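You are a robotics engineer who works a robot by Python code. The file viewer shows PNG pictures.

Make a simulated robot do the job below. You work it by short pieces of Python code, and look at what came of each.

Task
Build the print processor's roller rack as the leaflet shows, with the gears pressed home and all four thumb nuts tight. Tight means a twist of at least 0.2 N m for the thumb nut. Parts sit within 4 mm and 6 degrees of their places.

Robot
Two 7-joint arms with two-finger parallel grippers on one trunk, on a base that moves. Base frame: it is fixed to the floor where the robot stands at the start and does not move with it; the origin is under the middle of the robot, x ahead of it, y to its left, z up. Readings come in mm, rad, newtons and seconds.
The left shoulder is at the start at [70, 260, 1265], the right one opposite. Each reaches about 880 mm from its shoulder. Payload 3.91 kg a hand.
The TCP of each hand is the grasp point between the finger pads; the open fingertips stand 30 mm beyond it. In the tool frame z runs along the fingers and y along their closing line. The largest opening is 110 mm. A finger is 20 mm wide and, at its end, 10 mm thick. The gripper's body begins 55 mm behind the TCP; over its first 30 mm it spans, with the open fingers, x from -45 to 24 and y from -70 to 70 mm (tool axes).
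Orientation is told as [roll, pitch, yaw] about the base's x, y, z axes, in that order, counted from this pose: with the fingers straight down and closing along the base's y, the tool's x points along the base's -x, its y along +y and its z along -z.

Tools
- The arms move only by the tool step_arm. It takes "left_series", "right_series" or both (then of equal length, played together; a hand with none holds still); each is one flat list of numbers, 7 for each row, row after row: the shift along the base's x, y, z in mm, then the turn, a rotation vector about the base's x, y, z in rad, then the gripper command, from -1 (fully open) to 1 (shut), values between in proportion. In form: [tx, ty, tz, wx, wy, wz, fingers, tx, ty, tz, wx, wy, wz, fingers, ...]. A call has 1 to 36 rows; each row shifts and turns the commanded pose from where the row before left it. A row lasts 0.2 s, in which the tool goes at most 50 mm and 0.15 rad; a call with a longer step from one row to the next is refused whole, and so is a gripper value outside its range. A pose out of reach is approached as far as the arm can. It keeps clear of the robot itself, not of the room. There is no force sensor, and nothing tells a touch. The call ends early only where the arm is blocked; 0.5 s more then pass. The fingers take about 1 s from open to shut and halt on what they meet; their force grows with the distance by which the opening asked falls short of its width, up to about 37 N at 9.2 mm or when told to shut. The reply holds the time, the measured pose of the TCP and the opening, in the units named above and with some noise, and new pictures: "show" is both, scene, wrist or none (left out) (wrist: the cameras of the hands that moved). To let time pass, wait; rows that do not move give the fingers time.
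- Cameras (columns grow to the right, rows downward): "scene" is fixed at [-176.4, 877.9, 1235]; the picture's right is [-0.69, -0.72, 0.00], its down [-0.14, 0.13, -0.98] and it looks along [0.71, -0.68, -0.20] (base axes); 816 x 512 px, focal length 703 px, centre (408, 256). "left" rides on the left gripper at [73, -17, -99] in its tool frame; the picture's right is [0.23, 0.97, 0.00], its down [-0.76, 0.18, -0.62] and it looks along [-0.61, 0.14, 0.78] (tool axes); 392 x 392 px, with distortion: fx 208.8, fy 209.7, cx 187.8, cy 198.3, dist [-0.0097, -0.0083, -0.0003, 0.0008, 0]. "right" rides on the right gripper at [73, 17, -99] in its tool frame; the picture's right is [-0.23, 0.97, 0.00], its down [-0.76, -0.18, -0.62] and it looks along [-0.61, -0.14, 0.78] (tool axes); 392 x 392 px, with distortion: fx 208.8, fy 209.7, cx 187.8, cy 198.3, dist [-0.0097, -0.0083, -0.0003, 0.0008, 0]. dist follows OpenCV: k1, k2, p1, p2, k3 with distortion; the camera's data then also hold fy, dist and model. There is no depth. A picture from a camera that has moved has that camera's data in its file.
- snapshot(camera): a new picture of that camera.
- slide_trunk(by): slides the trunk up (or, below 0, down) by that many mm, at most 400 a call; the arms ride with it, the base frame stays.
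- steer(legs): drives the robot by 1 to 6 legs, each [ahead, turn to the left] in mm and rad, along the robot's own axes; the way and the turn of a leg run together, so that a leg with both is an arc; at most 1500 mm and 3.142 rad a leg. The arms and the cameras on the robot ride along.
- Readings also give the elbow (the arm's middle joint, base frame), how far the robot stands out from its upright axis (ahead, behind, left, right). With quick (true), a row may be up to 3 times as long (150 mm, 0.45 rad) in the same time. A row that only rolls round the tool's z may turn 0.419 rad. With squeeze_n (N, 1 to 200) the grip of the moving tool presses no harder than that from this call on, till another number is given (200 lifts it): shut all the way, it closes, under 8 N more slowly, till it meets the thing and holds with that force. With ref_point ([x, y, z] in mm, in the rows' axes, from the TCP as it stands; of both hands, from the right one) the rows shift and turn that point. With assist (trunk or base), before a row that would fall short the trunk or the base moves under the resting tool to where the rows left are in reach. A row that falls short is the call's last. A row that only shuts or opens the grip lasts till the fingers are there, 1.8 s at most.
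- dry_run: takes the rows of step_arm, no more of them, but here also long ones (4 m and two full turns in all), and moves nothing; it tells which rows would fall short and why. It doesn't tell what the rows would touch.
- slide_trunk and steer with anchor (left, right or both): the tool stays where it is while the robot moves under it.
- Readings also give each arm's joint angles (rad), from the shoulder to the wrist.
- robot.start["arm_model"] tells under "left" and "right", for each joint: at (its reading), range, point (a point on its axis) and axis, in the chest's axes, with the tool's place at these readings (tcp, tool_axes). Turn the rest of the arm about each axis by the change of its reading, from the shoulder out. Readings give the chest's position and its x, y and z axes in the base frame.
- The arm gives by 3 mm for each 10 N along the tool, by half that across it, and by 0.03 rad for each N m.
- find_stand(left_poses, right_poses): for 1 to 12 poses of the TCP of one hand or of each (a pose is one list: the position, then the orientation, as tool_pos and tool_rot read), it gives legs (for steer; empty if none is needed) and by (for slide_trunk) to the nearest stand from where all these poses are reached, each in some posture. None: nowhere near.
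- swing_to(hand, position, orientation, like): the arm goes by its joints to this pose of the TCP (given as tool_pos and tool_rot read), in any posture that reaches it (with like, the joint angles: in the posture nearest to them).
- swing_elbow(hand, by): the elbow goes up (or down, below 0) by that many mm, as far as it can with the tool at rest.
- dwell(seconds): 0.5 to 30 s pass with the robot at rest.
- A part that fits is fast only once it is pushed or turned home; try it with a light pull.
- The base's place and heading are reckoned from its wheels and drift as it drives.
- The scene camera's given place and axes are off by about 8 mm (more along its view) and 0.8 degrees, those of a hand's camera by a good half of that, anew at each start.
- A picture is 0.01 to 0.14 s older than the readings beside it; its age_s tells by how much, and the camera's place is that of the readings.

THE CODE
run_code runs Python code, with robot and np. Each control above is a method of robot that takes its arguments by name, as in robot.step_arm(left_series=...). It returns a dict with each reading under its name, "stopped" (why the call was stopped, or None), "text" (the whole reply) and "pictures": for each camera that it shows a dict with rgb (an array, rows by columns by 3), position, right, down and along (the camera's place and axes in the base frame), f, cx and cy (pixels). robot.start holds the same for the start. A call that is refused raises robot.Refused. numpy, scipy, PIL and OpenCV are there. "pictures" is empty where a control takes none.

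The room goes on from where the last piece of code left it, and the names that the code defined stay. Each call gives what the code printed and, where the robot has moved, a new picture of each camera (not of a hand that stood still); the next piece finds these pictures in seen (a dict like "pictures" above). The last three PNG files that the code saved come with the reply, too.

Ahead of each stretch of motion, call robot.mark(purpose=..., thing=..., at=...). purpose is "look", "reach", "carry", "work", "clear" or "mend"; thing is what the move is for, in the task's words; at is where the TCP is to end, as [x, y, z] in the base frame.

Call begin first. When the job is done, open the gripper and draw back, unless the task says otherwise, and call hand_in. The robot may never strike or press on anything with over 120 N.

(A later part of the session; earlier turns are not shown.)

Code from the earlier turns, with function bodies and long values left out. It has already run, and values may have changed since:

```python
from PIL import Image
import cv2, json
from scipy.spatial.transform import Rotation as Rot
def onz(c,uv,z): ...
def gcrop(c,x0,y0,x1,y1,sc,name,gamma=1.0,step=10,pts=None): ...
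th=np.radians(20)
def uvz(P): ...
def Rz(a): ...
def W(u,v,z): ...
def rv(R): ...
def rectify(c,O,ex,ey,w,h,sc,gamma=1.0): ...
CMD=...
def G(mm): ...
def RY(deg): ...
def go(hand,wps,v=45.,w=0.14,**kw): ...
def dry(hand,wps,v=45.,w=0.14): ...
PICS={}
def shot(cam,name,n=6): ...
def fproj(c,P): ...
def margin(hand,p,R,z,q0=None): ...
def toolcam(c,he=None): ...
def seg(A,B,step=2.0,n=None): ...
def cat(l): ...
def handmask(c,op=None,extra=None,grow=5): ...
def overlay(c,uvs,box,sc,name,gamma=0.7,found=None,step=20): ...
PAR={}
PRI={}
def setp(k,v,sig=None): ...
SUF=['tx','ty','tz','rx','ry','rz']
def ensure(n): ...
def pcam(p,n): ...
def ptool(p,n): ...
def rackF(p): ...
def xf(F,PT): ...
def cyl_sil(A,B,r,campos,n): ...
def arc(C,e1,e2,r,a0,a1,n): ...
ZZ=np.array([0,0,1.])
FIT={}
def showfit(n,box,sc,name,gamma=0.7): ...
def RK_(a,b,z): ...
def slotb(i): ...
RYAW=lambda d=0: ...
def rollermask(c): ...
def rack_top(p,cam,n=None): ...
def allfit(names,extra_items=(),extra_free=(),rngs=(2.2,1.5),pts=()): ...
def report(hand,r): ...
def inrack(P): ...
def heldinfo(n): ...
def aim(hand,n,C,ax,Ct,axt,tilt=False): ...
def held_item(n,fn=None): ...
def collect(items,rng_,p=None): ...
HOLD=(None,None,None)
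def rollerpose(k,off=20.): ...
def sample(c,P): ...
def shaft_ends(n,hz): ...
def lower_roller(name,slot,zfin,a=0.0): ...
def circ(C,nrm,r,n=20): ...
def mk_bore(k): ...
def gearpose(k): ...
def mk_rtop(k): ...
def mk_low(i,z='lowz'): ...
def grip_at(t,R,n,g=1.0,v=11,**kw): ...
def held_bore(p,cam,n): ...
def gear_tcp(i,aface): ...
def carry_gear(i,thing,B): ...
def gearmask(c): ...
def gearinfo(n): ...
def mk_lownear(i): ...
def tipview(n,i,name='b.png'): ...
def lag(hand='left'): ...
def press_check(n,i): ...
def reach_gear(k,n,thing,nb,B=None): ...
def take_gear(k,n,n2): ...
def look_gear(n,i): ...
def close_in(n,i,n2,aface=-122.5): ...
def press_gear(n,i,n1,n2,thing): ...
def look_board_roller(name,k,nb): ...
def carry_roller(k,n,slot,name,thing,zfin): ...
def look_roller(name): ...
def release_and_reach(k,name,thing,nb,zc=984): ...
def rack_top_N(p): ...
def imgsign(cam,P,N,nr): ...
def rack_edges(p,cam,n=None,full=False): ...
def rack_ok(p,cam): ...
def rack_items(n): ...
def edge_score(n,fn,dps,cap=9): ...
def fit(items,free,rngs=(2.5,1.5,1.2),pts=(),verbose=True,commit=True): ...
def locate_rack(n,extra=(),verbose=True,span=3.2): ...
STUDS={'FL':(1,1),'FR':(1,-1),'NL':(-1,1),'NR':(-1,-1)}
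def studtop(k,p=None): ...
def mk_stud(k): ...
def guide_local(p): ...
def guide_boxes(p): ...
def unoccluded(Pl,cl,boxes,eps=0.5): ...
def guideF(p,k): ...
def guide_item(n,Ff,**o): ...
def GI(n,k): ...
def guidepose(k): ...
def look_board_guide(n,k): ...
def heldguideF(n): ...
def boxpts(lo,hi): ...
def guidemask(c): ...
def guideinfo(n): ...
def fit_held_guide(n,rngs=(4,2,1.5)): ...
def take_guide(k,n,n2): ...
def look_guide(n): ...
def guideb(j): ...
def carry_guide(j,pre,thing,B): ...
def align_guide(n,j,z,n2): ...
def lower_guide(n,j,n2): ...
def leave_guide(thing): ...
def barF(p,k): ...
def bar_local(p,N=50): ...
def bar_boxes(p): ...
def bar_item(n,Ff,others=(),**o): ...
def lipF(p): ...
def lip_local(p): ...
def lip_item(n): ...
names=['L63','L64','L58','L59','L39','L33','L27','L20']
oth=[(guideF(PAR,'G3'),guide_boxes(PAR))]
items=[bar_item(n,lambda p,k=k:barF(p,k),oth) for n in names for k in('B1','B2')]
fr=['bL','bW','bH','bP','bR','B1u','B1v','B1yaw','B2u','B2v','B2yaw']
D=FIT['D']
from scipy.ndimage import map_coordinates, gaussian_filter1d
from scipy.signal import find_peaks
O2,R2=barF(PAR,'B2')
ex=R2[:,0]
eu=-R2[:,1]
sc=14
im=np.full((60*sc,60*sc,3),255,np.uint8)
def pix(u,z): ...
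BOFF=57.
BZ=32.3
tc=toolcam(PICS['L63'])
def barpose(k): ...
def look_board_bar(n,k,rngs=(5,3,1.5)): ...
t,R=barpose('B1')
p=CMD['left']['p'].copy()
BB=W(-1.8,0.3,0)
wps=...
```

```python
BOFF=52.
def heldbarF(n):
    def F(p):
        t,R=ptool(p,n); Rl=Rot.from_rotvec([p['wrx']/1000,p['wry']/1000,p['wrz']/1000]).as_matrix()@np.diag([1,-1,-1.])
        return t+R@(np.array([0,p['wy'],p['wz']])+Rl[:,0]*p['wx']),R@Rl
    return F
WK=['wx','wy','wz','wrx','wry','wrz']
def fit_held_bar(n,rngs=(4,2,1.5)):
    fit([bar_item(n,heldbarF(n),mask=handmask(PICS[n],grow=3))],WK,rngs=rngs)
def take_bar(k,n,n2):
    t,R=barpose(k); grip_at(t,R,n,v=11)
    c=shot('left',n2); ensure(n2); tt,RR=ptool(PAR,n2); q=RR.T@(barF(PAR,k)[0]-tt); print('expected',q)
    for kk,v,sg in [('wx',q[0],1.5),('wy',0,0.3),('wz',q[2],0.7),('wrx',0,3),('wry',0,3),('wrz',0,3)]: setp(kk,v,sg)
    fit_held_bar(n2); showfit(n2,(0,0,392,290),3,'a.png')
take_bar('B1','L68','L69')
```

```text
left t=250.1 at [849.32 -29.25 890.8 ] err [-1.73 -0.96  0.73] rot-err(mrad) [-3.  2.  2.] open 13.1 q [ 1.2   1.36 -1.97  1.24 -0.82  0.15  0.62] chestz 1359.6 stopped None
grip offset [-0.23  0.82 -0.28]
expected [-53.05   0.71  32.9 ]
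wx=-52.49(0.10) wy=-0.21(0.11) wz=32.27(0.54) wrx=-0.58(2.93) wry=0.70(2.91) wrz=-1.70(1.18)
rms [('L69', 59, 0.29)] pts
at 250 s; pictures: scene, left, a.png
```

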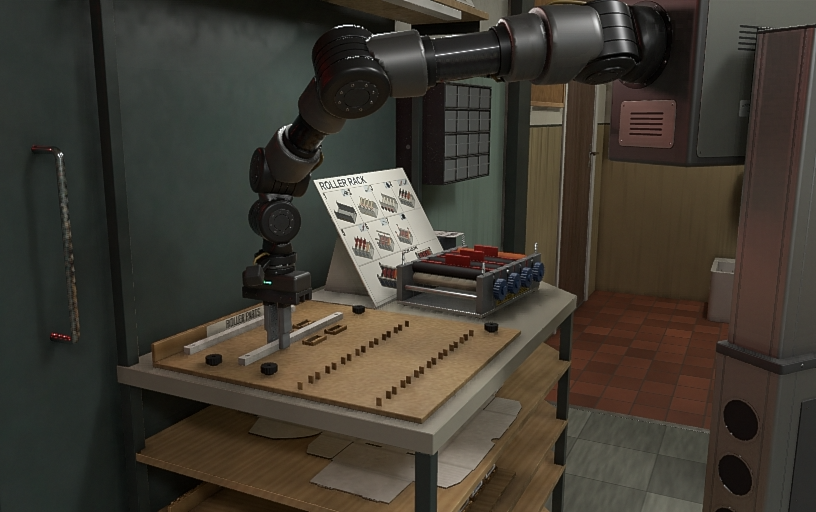

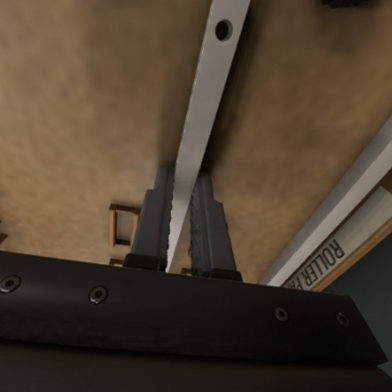

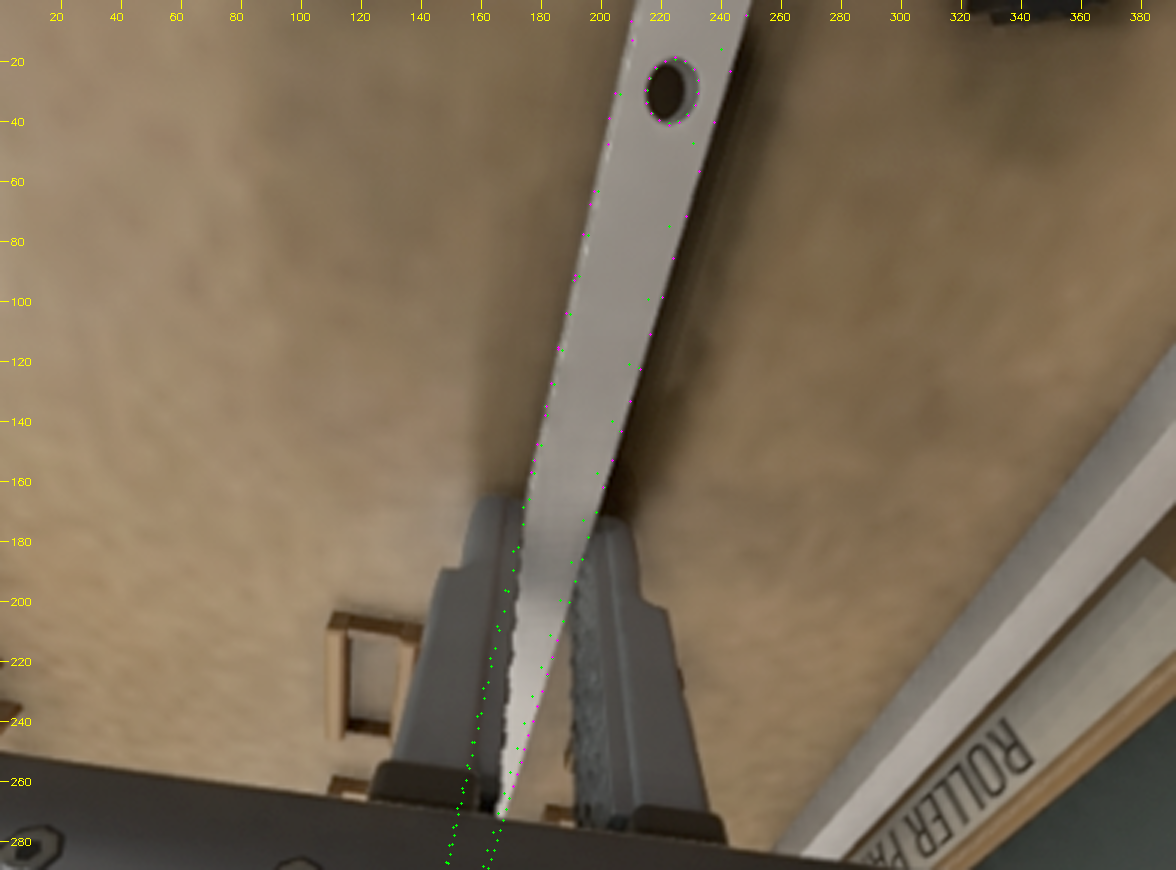

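```python
robot.mark(purpose='carry',thing='first tie bar',at=list(RK_(94.8,52.5,0.85+32.3)))
S4=shot('scene','S4')
p=CMD['left']['p'].copy()
go('left',[(p+[0,0,6],None,None,6),(p+[0,0,36],None,None,15)])
c=shot('left','L70'); ensure('L70'); S5=shot('scene','S5')
PRI['wry']=(0,30); PRI['wz']=(PAR['wz'],0.1)
fit_held_bar('L70'); showfit('L70',(0,0,392,290),3,'a.png')
fit([bar_item('L69',heldbarF('L69'),mask=handmask(PICS['L69'],grow=3))],WK,commit=False)
O,R=heldbarF('L70')(PAR); print(uvz(O+135*R[:,0]),uvz(O-135*R[:,0]))
overlay(S5,fproj(pcam(PAR,'S5'),xf((O,R),bar_local(PAR))[0]),(200,270,380,380),7,'b.png')
```

```text
left t=251.3 at [851.49 -29.72 928.6 ] err [ 0.44 -1.43  2.53] rot-err(mrad) [-1.  2.  2.] open 13.1 q [ 1.29  1.42 -1.92  1.31 -0.95  0.11  0.59] chestz 1359.6 stopped None
wx=-52.36(0.12) wy=-0.28(0.08) wz=32.26(0.10) wrx=-1.18(2.94) wry=9.57(10.92) wrz=-3.40(1.90)
rms [('L70', 60, 0.34)] pts 
wx=-52.43(0.12) wy=-0.21(0.08) wz=32.26(0.10) wrx=-0.75(2.92) wry=7.85(10.02) wrz=-2.60(1.72)
rms [('L69', 58, 0.27)] pts 
[849.65  52.77 896.74] [ 852.58 -217.2   894.62]
at 251 s; pictures: scene, left, a.png, b.png
```

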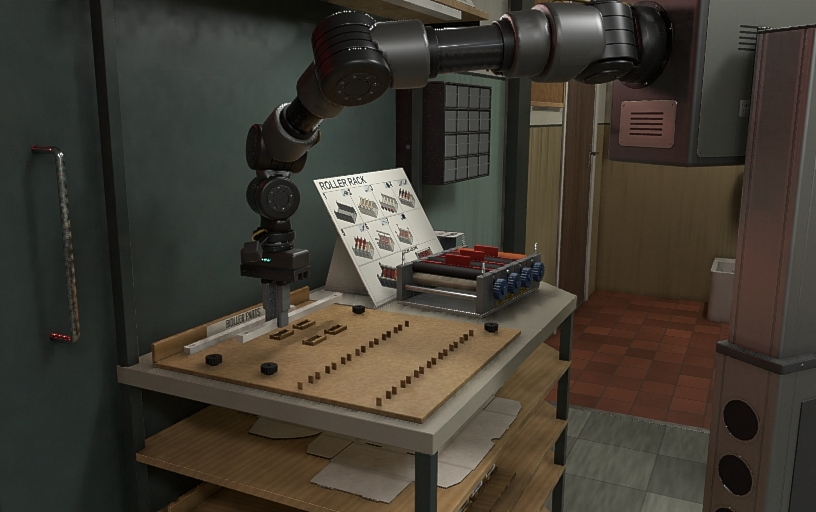

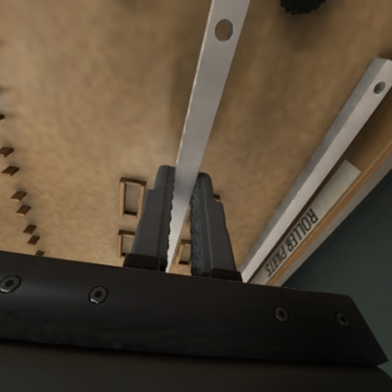

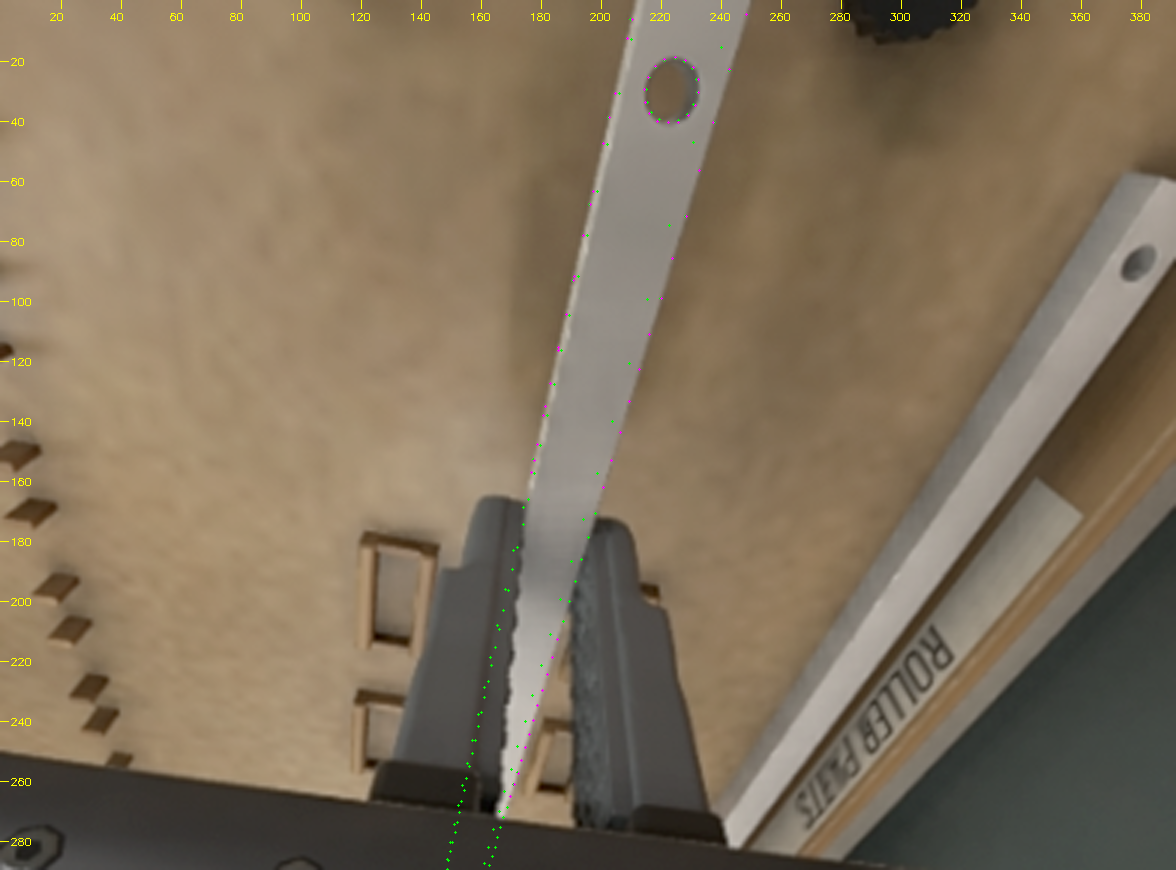

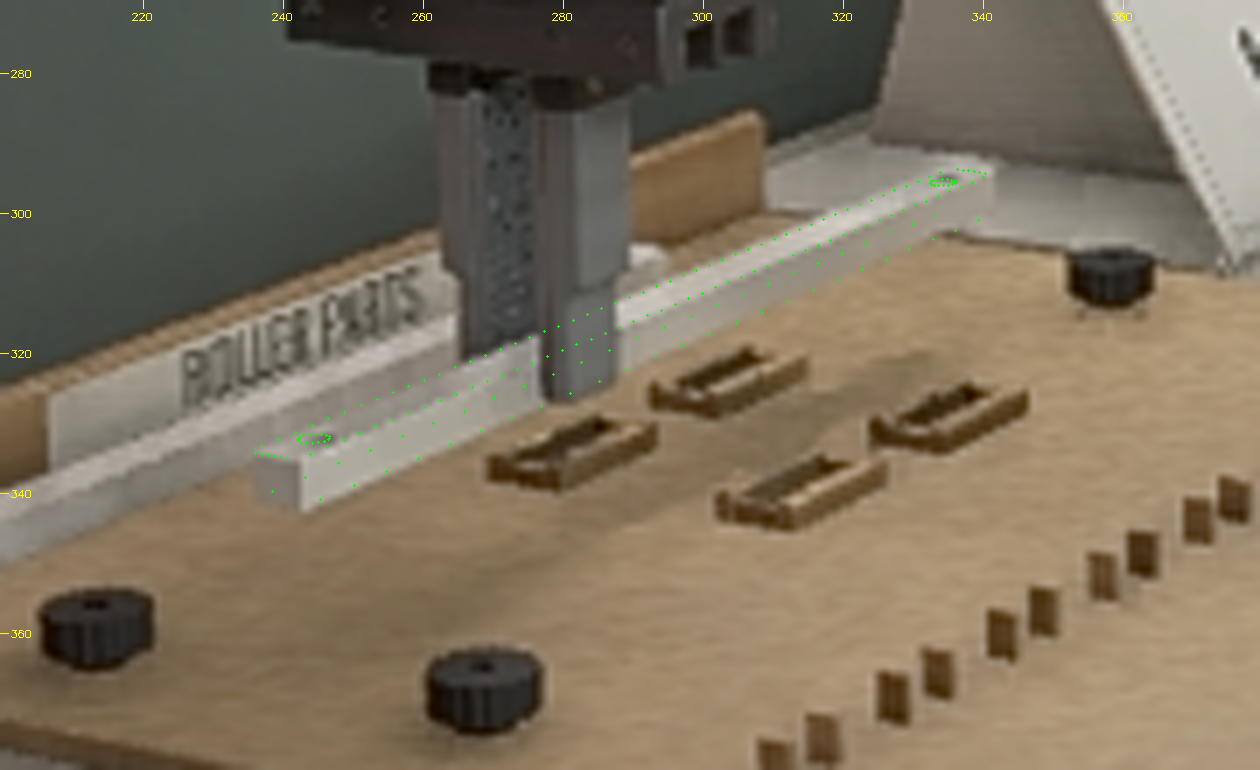

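```python
PAR['wry']=1.0; PRI['wry']=(1.0,3); PRI['wz']=(32.3,0.3)
def barmask(c):
    c['mask']=handmask(c,extra=[boxpts(*b)*[1,-1,-1]+[PAR['wx'],PAR['wy'],PAR['wz']] for b in bar_boxes(PAR)])
def barinfo(n,sa):
    O,R=heldbarF(n)(PAR); ax=R[:,0]; h=[inrack(O+s*PAR['bP']*ax)-[sa*PAR['sa'],s*PAR['sb'],26.5] for s in(1,-1)]
    print('hole - stud top: seen end',h[0],'hidden end',h[1]); return O,ax
BB=W(-0.8,-1.0,1.0)
a=PAR['sa']; b=-PAR['wx']; z=PAR['wz']
wps=[(W(835,-110,1003),RYAW(93),None),(RK_(a+3,330,z+46)-BB,RYAW(90),None),(RK_(a,b+14,z+44)-BB,None,None),(RK_(a,b,z+40)-BB,None,None,14),(RK_(a,b,z+32)-BB,None,None,4),HOLD]
print(dry('left',wps)); go('left',wps)
c=shot('left','L71'); shot('scene','S6'); ensure('L71'); fit_held_bar('L71',(2,1.5)); D=FIT['D']; barmask(c); locate_rack('L71'); FIT['D']+=D; barinfo('L71',1); showfit('L71',(0,0,392,290),4,'a.png')
gcrop(c,190,0,260,70,14,'b.png',0.9,10)
```

```text
every row is in reach
left t=254.9 at [ 791.95 -488.31 1000.3 ] err [-1.69  1.62  0.29] rot-err(mrad) [ 1. -0. -0.] open 13.1 q [ 1.56  0.57 -1.94  1.45 -1.2   0.04  1.44] chestz 1365.0 stopped None
wx=-52.44(0.10) wy=-0.12(0.09) wz=32.38(0.28) wrx=-0.61(2.94) wry=0.52(2.90) wrz=-0.63(1.14)
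rms [('L71', 60, 0.32)] pts 
Traceback (most recent call last):
  File "code98", line 11, in <module>
    c=shot('left','L71'); shot('scene','S6'); ensure('L71'); fit_held_bar('L71',(2,1.5)); D=FIT['D']; barmask(c); locate_rack('L71'); FIT['D']+=D; barinfo('L71',1); showfit('L71',(0,0,392,290),4,'a.png')
                                                                                                                  ~~~~~~~~~~~^^^^^^^
  File "code70", line 80, in locate_rack
    sc=edge_score(n,None,dps)*np.exp(-0.008*(np.array(g)**2).sum(1)); k=int(sc.argmax()); dp=dps[k]; a,b,z=g[k]
       ~~~~~~~~~~^^^^^^^^^^^^
  File "code70", line 31, in edge_score
    g=cv2.remap(gx,u[:,:1],u[:,1:],cv2.INTER_LINEAR)[:,0]*-t[:,1:]+cv2.remap(gy,u[:,:1],u[:,1:],cv2.INTER_LINEAR)[:,0]*t[:,:1]
      ~~~~~~~~~^^^^^^^^^^^^^^^^^^^^^^^^^^^^^^^^^^^^^
cv2.error: OpenCV(4.12.0) /io/opencv/modules/imgproc/src/imgwarp.cpp:1703: error: (-215:Assertion failed) !_map1.empty() in function 'remap'
at 255 s; pictures: scene, left
```

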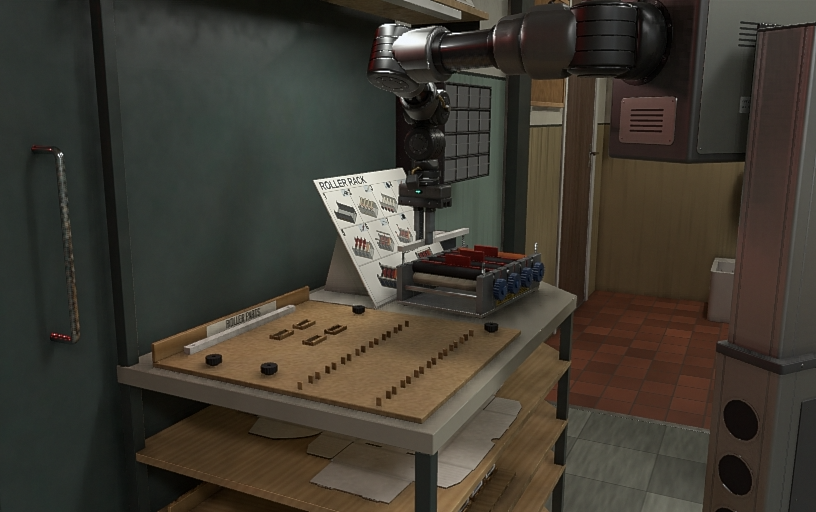

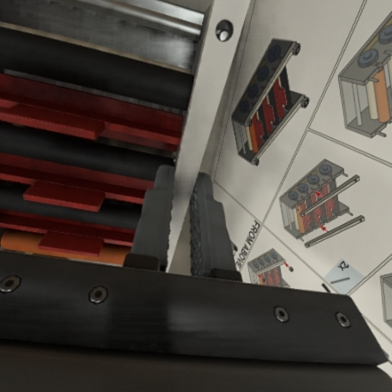

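```python
c=PICS['L71']; barinfo('L71',1)
cam=pcam(PAR,'L71')
P=rack_edges(PAR,cam,'L71')[0]
overlay(c,fproj(cam,P),(100,0,300,200),7,'a.png',0.7)
P=np.vstack([circ(studtop('FL')+[0,0,1],ZZ,2,16)[0],circ(studtop('FL'),ZZ,3,24)[0],circ(heldbarF('L71')(PAR)[0]+134.7*heldbarF('L71')(PAR)[1][:,0],ZZ,3.5,40)[0]])
overlay(c,fproj(cam,P),(204,10,244,50),24,'b.png',0.9,step=5)
S=PICS['S6']
overlay(S,fproj(pcam(PAR,'S6'),np.vstack([np.array([studtop(k)+[0,0,1] for k in STUDS]),xf(heldbarF('L71')(PAR),bar_local(PAR,20))[0]])),(390,215,490,285),13,'c.png',0.9)
```

```text
hole - stud top: seen end [-1.35  1.95  5.2 ] hidden end [-1.02  1.85  4.96]
at 255 s; pictures: a.png, b.png, c.png
```

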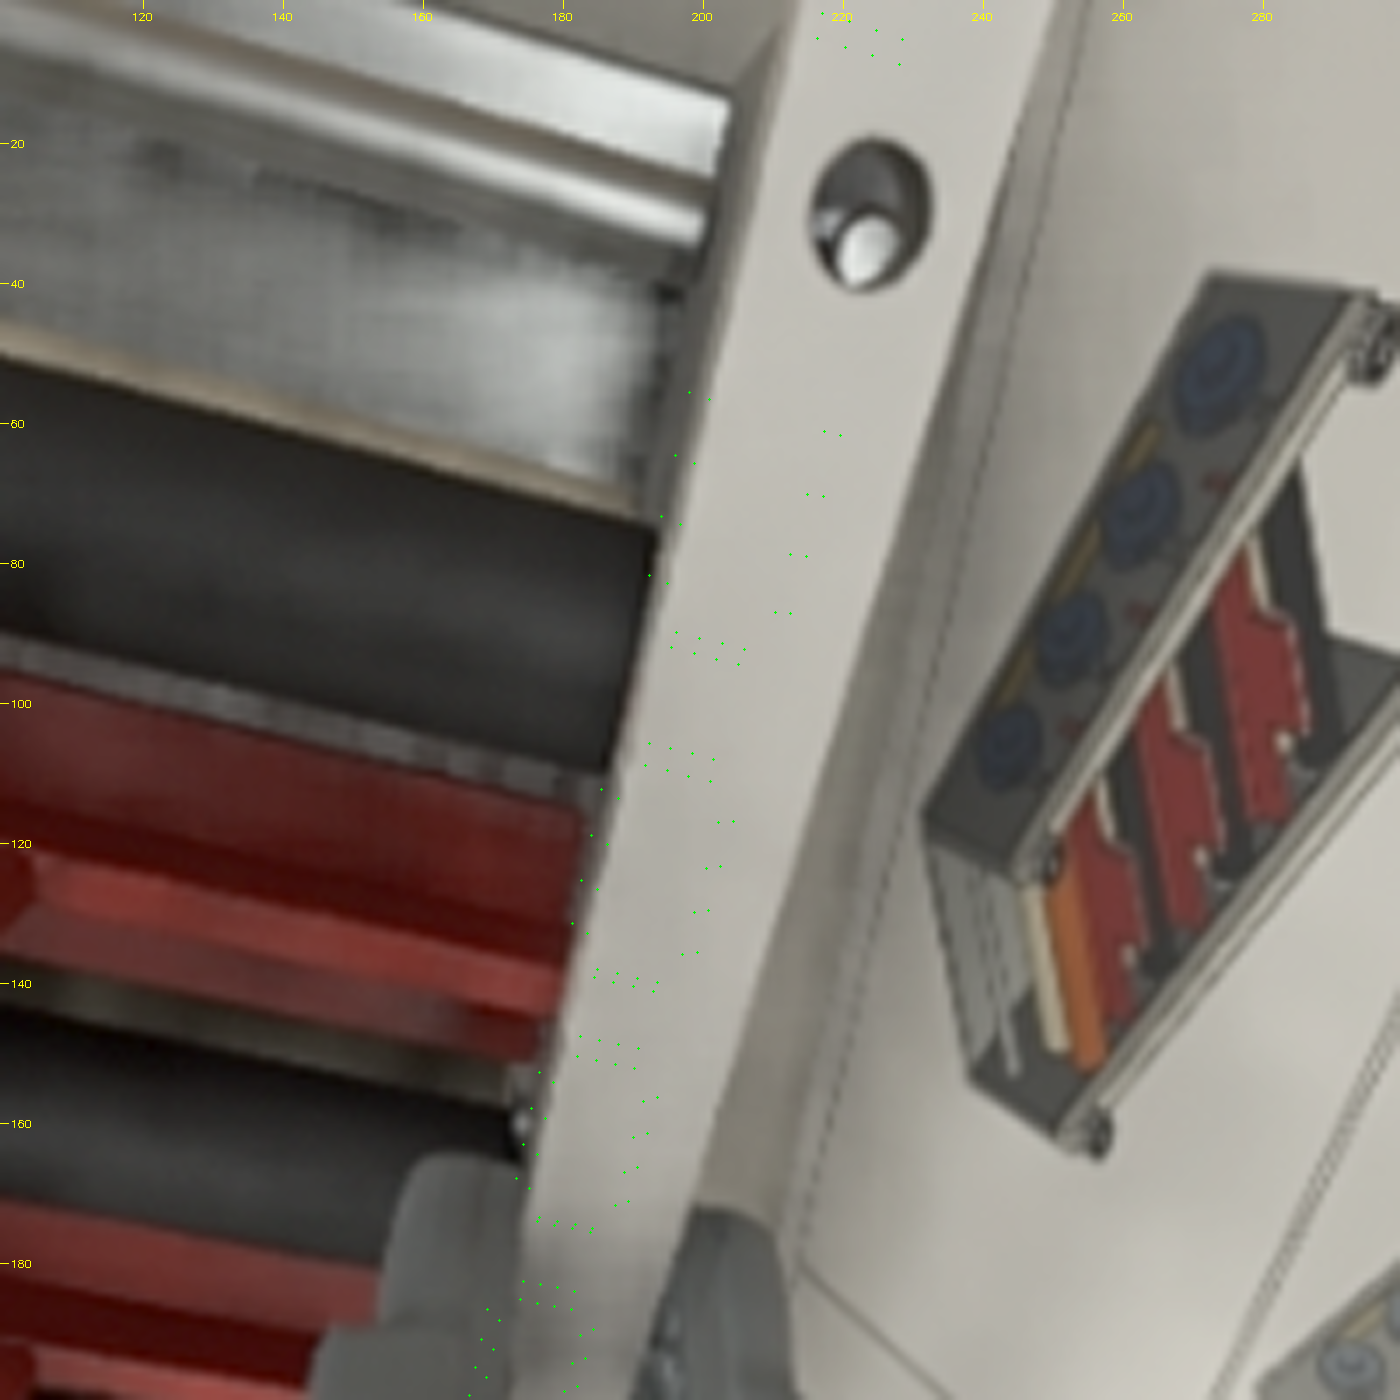

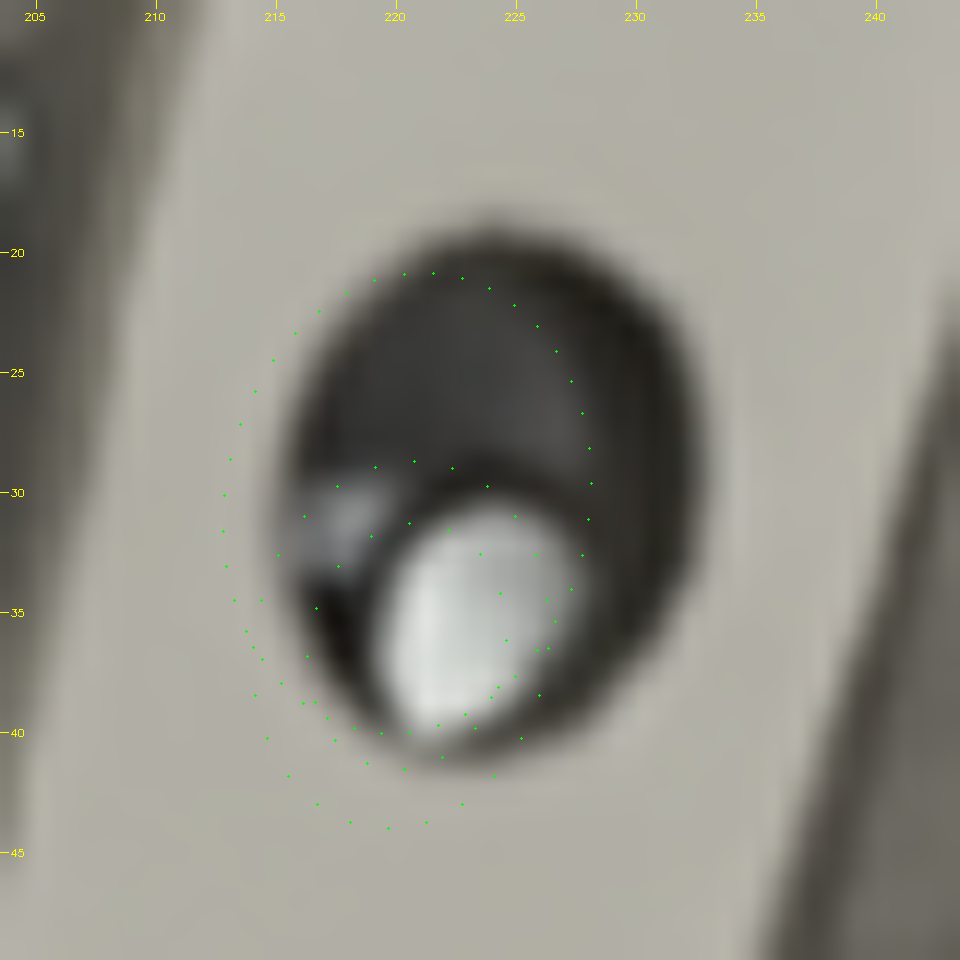

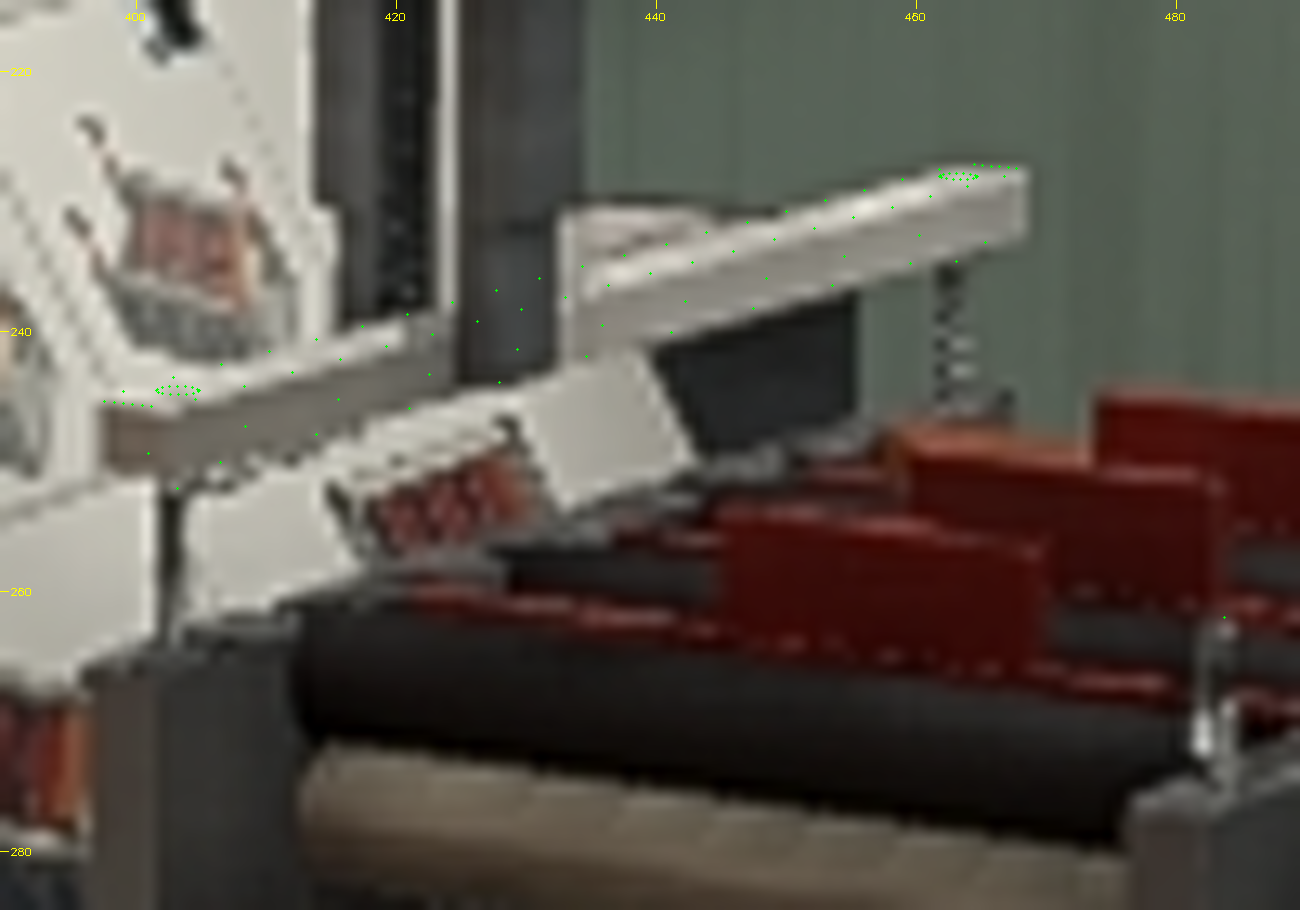

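```python
for i in range(4):
    setp(f'Ub{i}',0,1.5); setp(f'Uy{i}',0,8); setp(f'Uz{i}',-8.3,1.0)
for j in range(3):
    setp(f'Ga{j}',0,1.5); setp(f'Gb{j}',0,0.6); setp(f'Gy{j}',0,4); setp(f'Gz{j}',-16.5,0.7)
def placed_guideF(p,j):
    O,R=rackF(p); return O+R@np.array([p[f'Ga{j}'],guideb(j)+p[f'Gb{j}'],p[f'Gz{j}']]),R@Rz(p[f'Gy{j}']/1000)
def upperAB(p,i,L=82):
    O,R=rackF(p); C=O+R@np.array([0,slotb(i)+p[f'Ub{i}'],p[f'Uz{i}']]); ax=R@Rz(p[f'Uy{i}']/1000)[:,0]; return C-L*ax,C+L*ax
def vis_all(p,cam,Pw,skip=None,guides=(0,1,2)):
    k=np.ones(len(Pw),bool); cp=cam['position']
    for j in guides:
        O,R=placed_guideF(p,j); k&=unoccluded((Pw-O)@R,(cp-O)@R,guide_boxes(p),0.5 if skip==('G',j) else -1.2)
    O,R=rackF(p)
    k&=unoccluded((Pw-O)@R,(cp-O)@R,[([87.9,-150,-80],[101.8,150,0.85]),([-101.8,-150,-80],[-87.9,150,0.85])],1.0)
    for i in range(4):
        if skip==('U',i): continue
        A,B_=upperAB(p,i,86); ax=(B_-A)/np.linalg.norm(B_-A); d=cp-Pw; w=(A+B_)/2-Pw
        d2=d-np.outer(d@ax,ax); w2=w-np.outer(w@ax,ax); t=(d2*w2).sum(1)/(d2*d2).sum(1)
        dist_=np.linalg.norm(w2-d2*t[:,None],axis=1); al=np.abs((d*t[:,None]-w)@ax)
        k&=~((dist_<11.72+1.2)&(t>0)&(al<87))
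    return k
def inner_items(n,guides=(0,1,2),present=(0,1,2)):
    its=[]
    for i in range(4):
        fn=lambda p,cam,n=None,i=i: cyl_sil(*upperAB(p,i),p['rollr'],cam['position'],40)
        its.append((n,fn,dict(minG=3,ok=lambda p,cam,fn=fn,i=i: vis_all(p,cam,fn(p,cam)[0],('U',i),present))))
    for j in guides:
        fn=lambda p,cam,n=None,j=j: xf(placed_guideF(p,j),guide_local(p)[0])
        its.append((n,fn,dict(minG=3,ok=lambda p,cam,fn=fn,j=j: vis_all(p,cam,fn(p,cam)[0],('G',j),present))))
    return its
def studface_item(n,k,r=2.0):
    fn=lambda p,cam,n_=None: circ(studtop(k,p)+[0,0,0.95],ZZ,p['stf'],32)
    def ok(p,cam):
        O,R=heldbarF(n)(p); P=fn(p,cam)[0]; cl=(cam['position']-O)@R; Pl=(P-O)@R; good=np.ones(len(P),bool)
        for z in(0,p['bH']):
            t=(z-Pl[:,2])/(cl[2]-Pl[:,2]); Q=Pl+t[:,None]*(cl-Pl); good&=(np.hypot(Q[:,0]-p['bP'],Q[:,1])<p['bR']-0.45)|(t<0)
        return good
    return (n,fn,dict(minG=5,ok=ok,nomask=True,sig=0.3))
setp('stf',2.0,0.1)
names=['L65','L66','L67']
its=[]
for n in names: its+=rack_items(n)+inner_items(n,guides=(1,2))
OBJ=[f'{a}{i}' for i in range(4) for a in('Ub','Uy','Uz')]+[f'{a}{j}' for j in range(3) for a in('Ga','Gb','Gy','Gz')]
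fit(its,OBJ+[n+'*' for n in names],rngs=(3,2,1.3))
showfit('L66',(0,0,392,290),4,'a.png')
# start the present picture from the stud seen through the hole
n='L71'; cam=pcam(PAR,n); Q=onz(cam,np.array([223.3,35.4]),studtop('FL')[2]+0.95); d=studtop('FL')-Q; print(d@rackF(PAR)[1])
PAR[n+'_tx'],PAR[n+'_ty']=d[0],d[1]
fit(inner_items(n)+[studface_item(n,'FL')],[n+'*','Ga0','Gb0','Gy0','Gz0'],rngs=(2.5,1.5,1.2)); barinfo(n,1); showfit(n,(0,0,260,290),5,'b.png'); showfit(n,(204,10,244,50),24,'c.png')
```

```text
Ub0=0.43(0.09) Uy0=-1.93(1.06) Uz0=-7.95(0.38) Ub1=0.99(0.27) Uy1=-2.88(1.98) Uz1=-8.75(0.60) Ub2=1.34(0.34) Uy2=-0.87(1.28) Uz2=-8.31(0.38) Ub3=1.75(0.60) Uy3=0.42(2.04) Uz3=-8.21(0.47) Ga0=0.00(1.50) Gb0=0.00(0.60) Gy0=0.00(4.00) Gz0=-16.50(0.70) Ga1=0.38(0.07) Gb1=0.45(0.13) Gy1=-1.19(1.10) Gz1=-17.68(0.18) Ga2=-1.26(0.18) Gb2=0.71(0.28) Gy2=-0.65(1.63) Gz2=-18.03(0.23)
rms [('L65', 251, 0.38), ('L65', 56, 0.19), ('L65', 24, 0.14), ('L65', 55, 0.09), ('L65', 46, 0.15), ('L65', 95, 0.42), ('L65', 65, 0.45), ('L66', 249, 0.31), ('L66', 53, 0.19), ('L66', 24, 0.12), ('L66', 56, 0.07), ('L66', 42, 0.13), ('L66', 95, 0.45), ('L66', 63, 0.54), ('L67', 123, 0.4), ('L67', 57, 0.25), ('L67', 33, 0.24), ('L67', 53, 0.13), ('L67', 22, 0.13), ('L67', 76, 0.63), ('L67', 52, 0.39)] pts 
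[-1.2  -0.73 -0.95]
L71_tx=-1.16(0.08) L71_ty=-0.98(0.08) L71_tz=0.15(0.16) L71_rx=0.31(1.17) L71_ry=-1.01(1.19) L71_rz=1.97(0.59) Ga0=0.86(0.30) Gb0=0.05(0.20) Gy0=0.14(1.80) Gz0=-17.30(0.48)
rms [('L71', 57, 0.49), ('L71', 45, 0.17), ('L71', 32, 0.23), ('L71', 72, 0.39), ('L71', 55, 0.6), ('L71', 39, 0.54), ('L71', 14, 0.22)] pts 
hole - stud top: seen end [-2.85  1.29  5.36] hidden end [-1.98  1.19  5.1 ]
at 255 s; pictures: a.png, b.png, c.png
```

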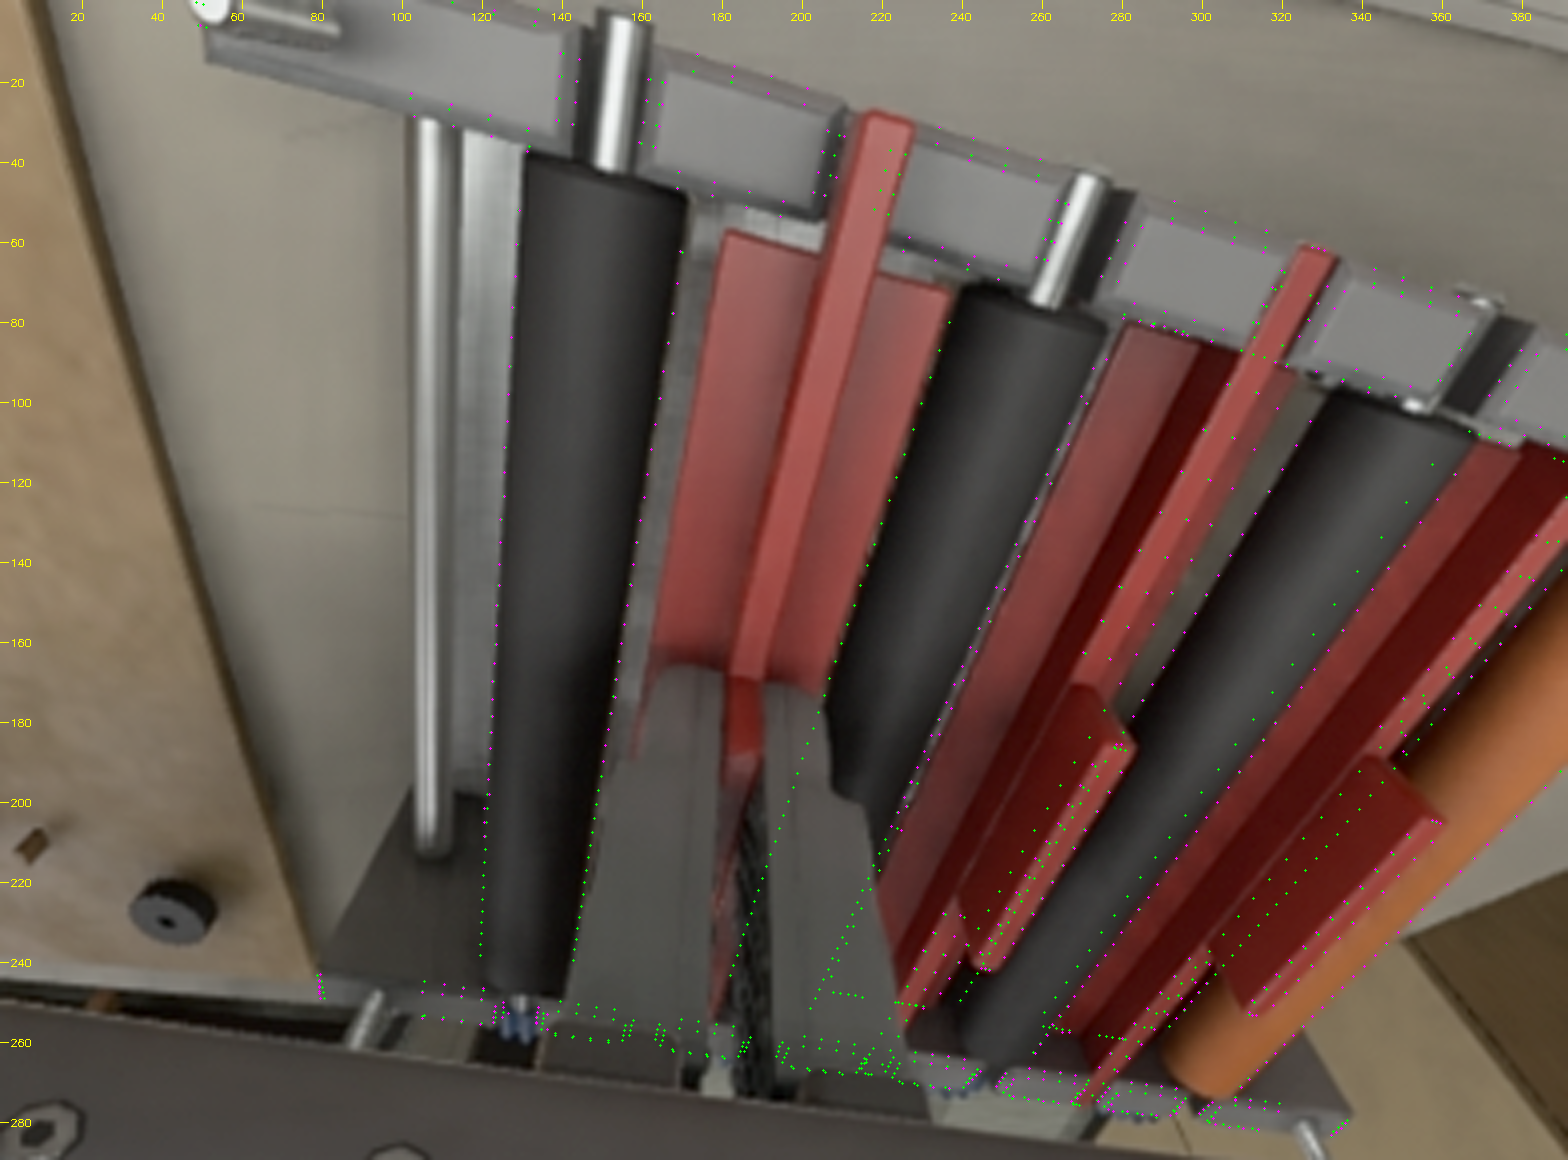

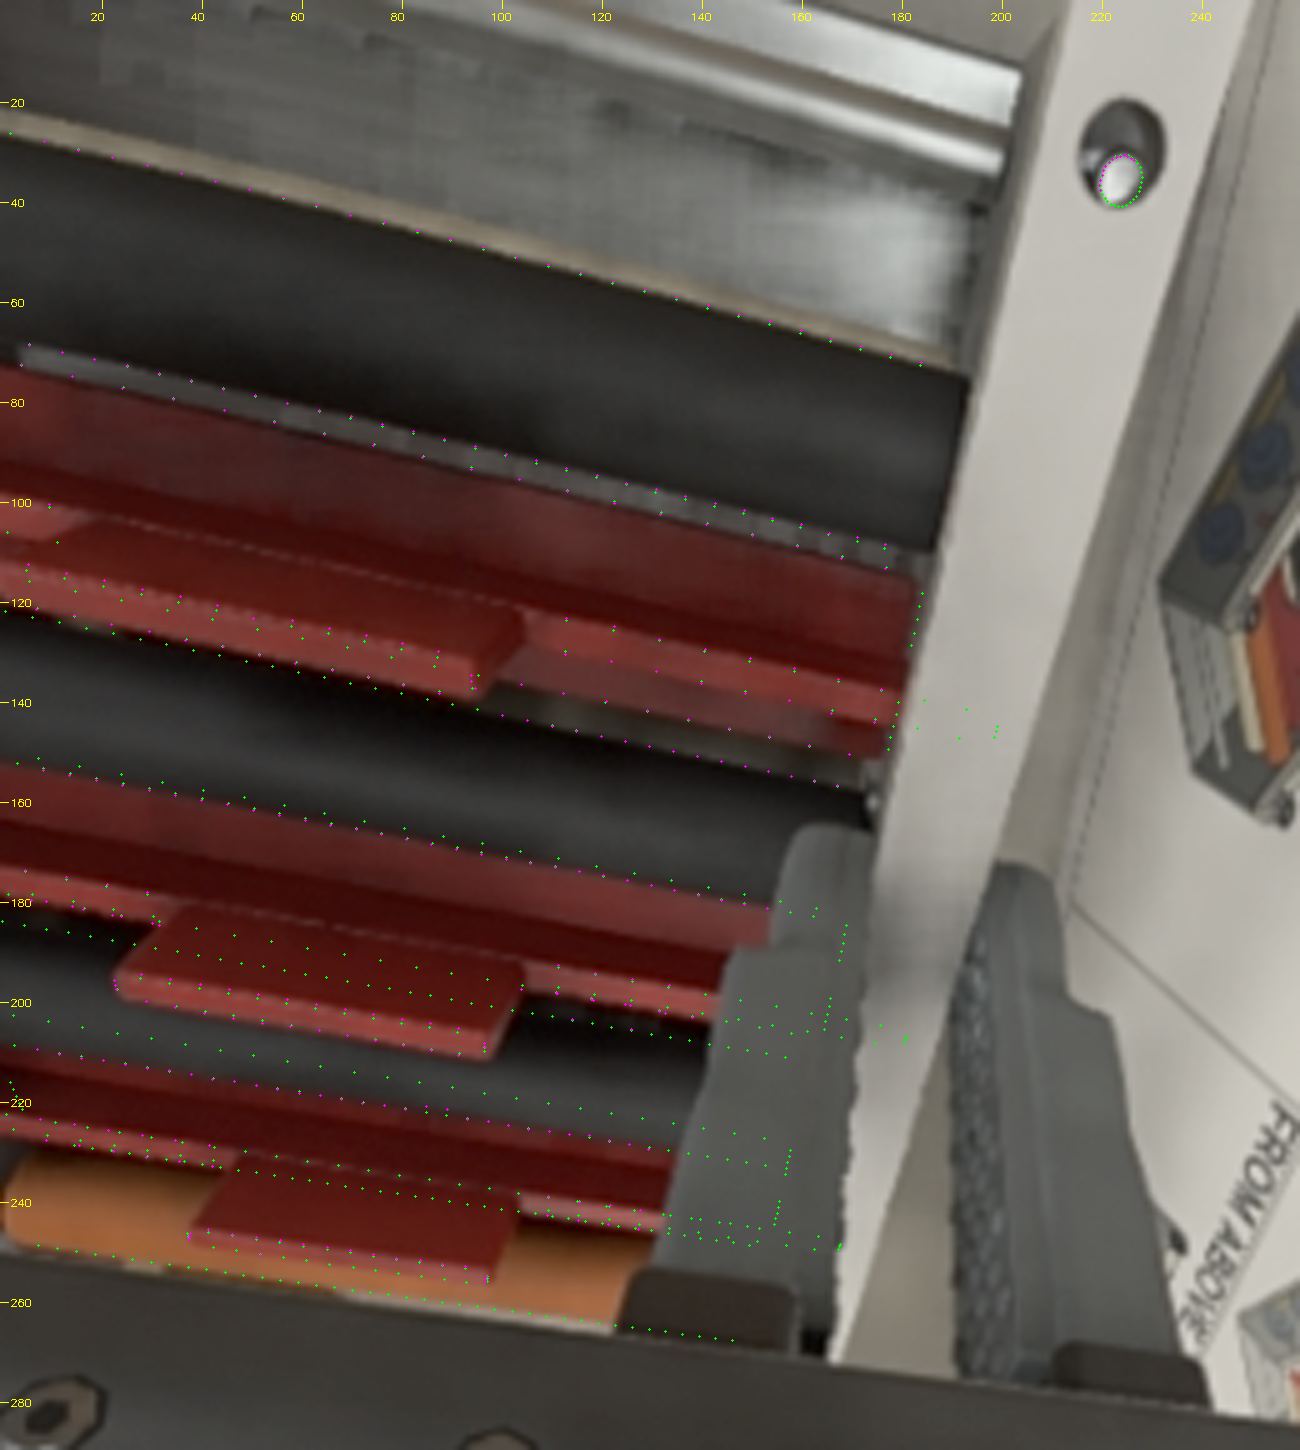

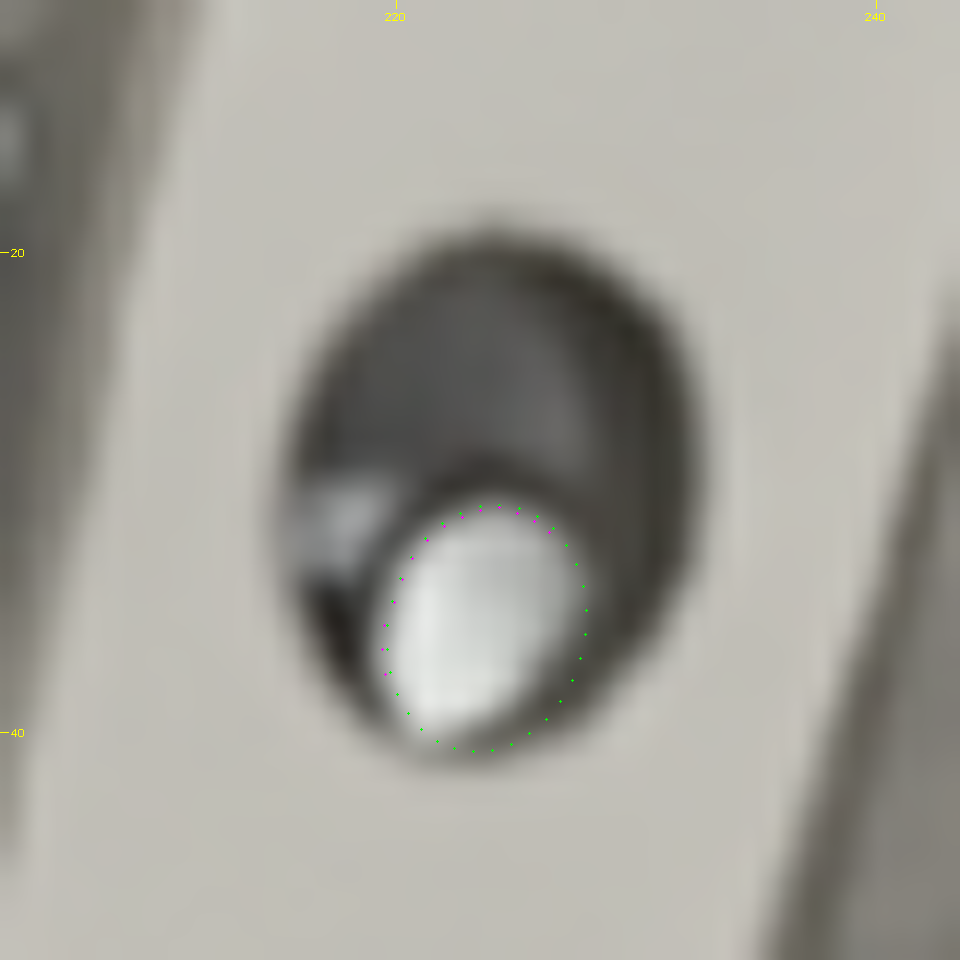

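```python
def align_bar(n,sa,z,v=3,da=0,db=0):
    C,ax=barinfo(n,sa); p1,R1_=aim('left',n,C,ax,RK_(sa*PAR['sa']+da,db,26.5+z),rackF(PAR)[1][:,1])
    go('left',[(p1,R1_,None,v),HOLD])
def look_bar(n,sa,prev=None):
    k='FL' if sa>0 else 'NL'
    c=shot('left',n); ensure(n); fit_held_bar(n,(2,1.5)); D=FIT['D']; barmask(c)
    for s in SUF[:3]: PRI[n+'_'+s]=(0,1.0)
    # coarse search of the stud's face seen through the hole
    cam=pcam(PAR,n); g=cv2.GaussianBlur(c['rgb'].astype(np.float32).mean(2),(0,0),0.6); O,R=heldbarF(n)(PAR); best=[]
    Rr=rackF(PAR)[1]; S=studtop(k)+[0,0,0.95]
    for da in np.arange(-2.4,2.5,0.2):
        for db in np.arange(-2.4,2.5,0.2):
            C=S+Rr@np.array([da,db,0]); Pi=circ(C,ZZ,PAR['stf']-0.5,24)[0]; Po=circ(C,ZZ,PAR['stf']+0.5,24)[0]
            cl=(cam['position']-O)@R; Pl=(Po-O)@R; good=np.ones(24,bool)
            for z in(0,PAR['bH']):
                t=(z-Pl[:,2])/(cl[2]-Pl[:,2]); Q=Pl+t[:,None]*(cl-Pl); good&=(np.hypot(Q[:,0]-PAR['bP'],Q[:,1])<PAR['bR']-0.1)|(t<0)
            ui,uo=fproj(cam,Pi),fproj(cam,Po)
            dv=map_coordinates(g,[ui[:,1],ui[:,0]],order=1)-map_coordinates(g,[uo[:,1],uo[:,0]],order=1)
            best.append(((dv*good).sum(),da,db))
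    s,da,db=max(best); print('stud search',round(s),round(da,1),round(db,1))
    d=-Rr@np.array([da,db,0]); PAR[n+'_tx'],PAR[n+'_ty']=d[0],d[1]
    fit(inner_items(n)+[studface_item(n,k)],[n+'*'],rngs=(2,1.5,1.2)); FIT['D']+=D; barinfo(n,sa); showfit(n,(0,0,392,290),3,'a.png'); showfit(n,(199,5,249,55),16,'b.png')
align_bar('L71',1,2.5); look_bar('L72',1)
def sceneview(name,n,box,file='c.png',sc=12):
    S=shot('scene',name,10)
    overlay(S,fproj(pcam(PAR,name),np.vstack([np.array([studtop(k)+[0,0,1] for k in STUDS]),xf(heldbarF(n)(PAR),bar_local(PAR,10))[0]])),box,sc,file,0.9)
sceneview('S7','L72',(390,215,490,285))
```

```text
hole - stud top: seen end [-2.85  1.29  5.36] hidden end [-1.98  1.19  5.1 ]
left t=255.6 at [ 794.28 -490.97  998.4 ] err [-1.8   0.46  1.12] rot-err(mrad) [ 1. -0.  3.] open 13.1 q [ 1.56  0.56 -1.94  1.43 -1.2   0.04  1.43] chestz 1365.0 stopped None
wx=-52.50(0.09) wy=-0.14(0.09) wz=32.32(0.28) wrx=-0.50(2.92) wry=0.91(2.90) wrz=-0.39(1.17)
rms [('L72', 59, 0.28)] pts 
stud search 2285 2.0 -0.6
L72_tx=-1.91(0.08) L72_ty=0.21(0.06) L72_tz=0.13(0.15) L72_rx=0.65(1.09) L72_ry=-1.41(1.17) L72_rz=2.24(0.61)
rms [('L72', 55, 0.56), ('L72', 44, 0.23), ('L72', 30, 0.24), ('L72', 76, 0.5), ('L72', 55, 0.73), ('L72', 32, 0.68), ('L72', 20, 0.16)] pts 
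hole - stud top: seen end [-0.1   0.27  3.23] hidden end [0.88 0.17 2.79]
at 256 s; pictures: scene, left, a.png, b.png, c.png
```

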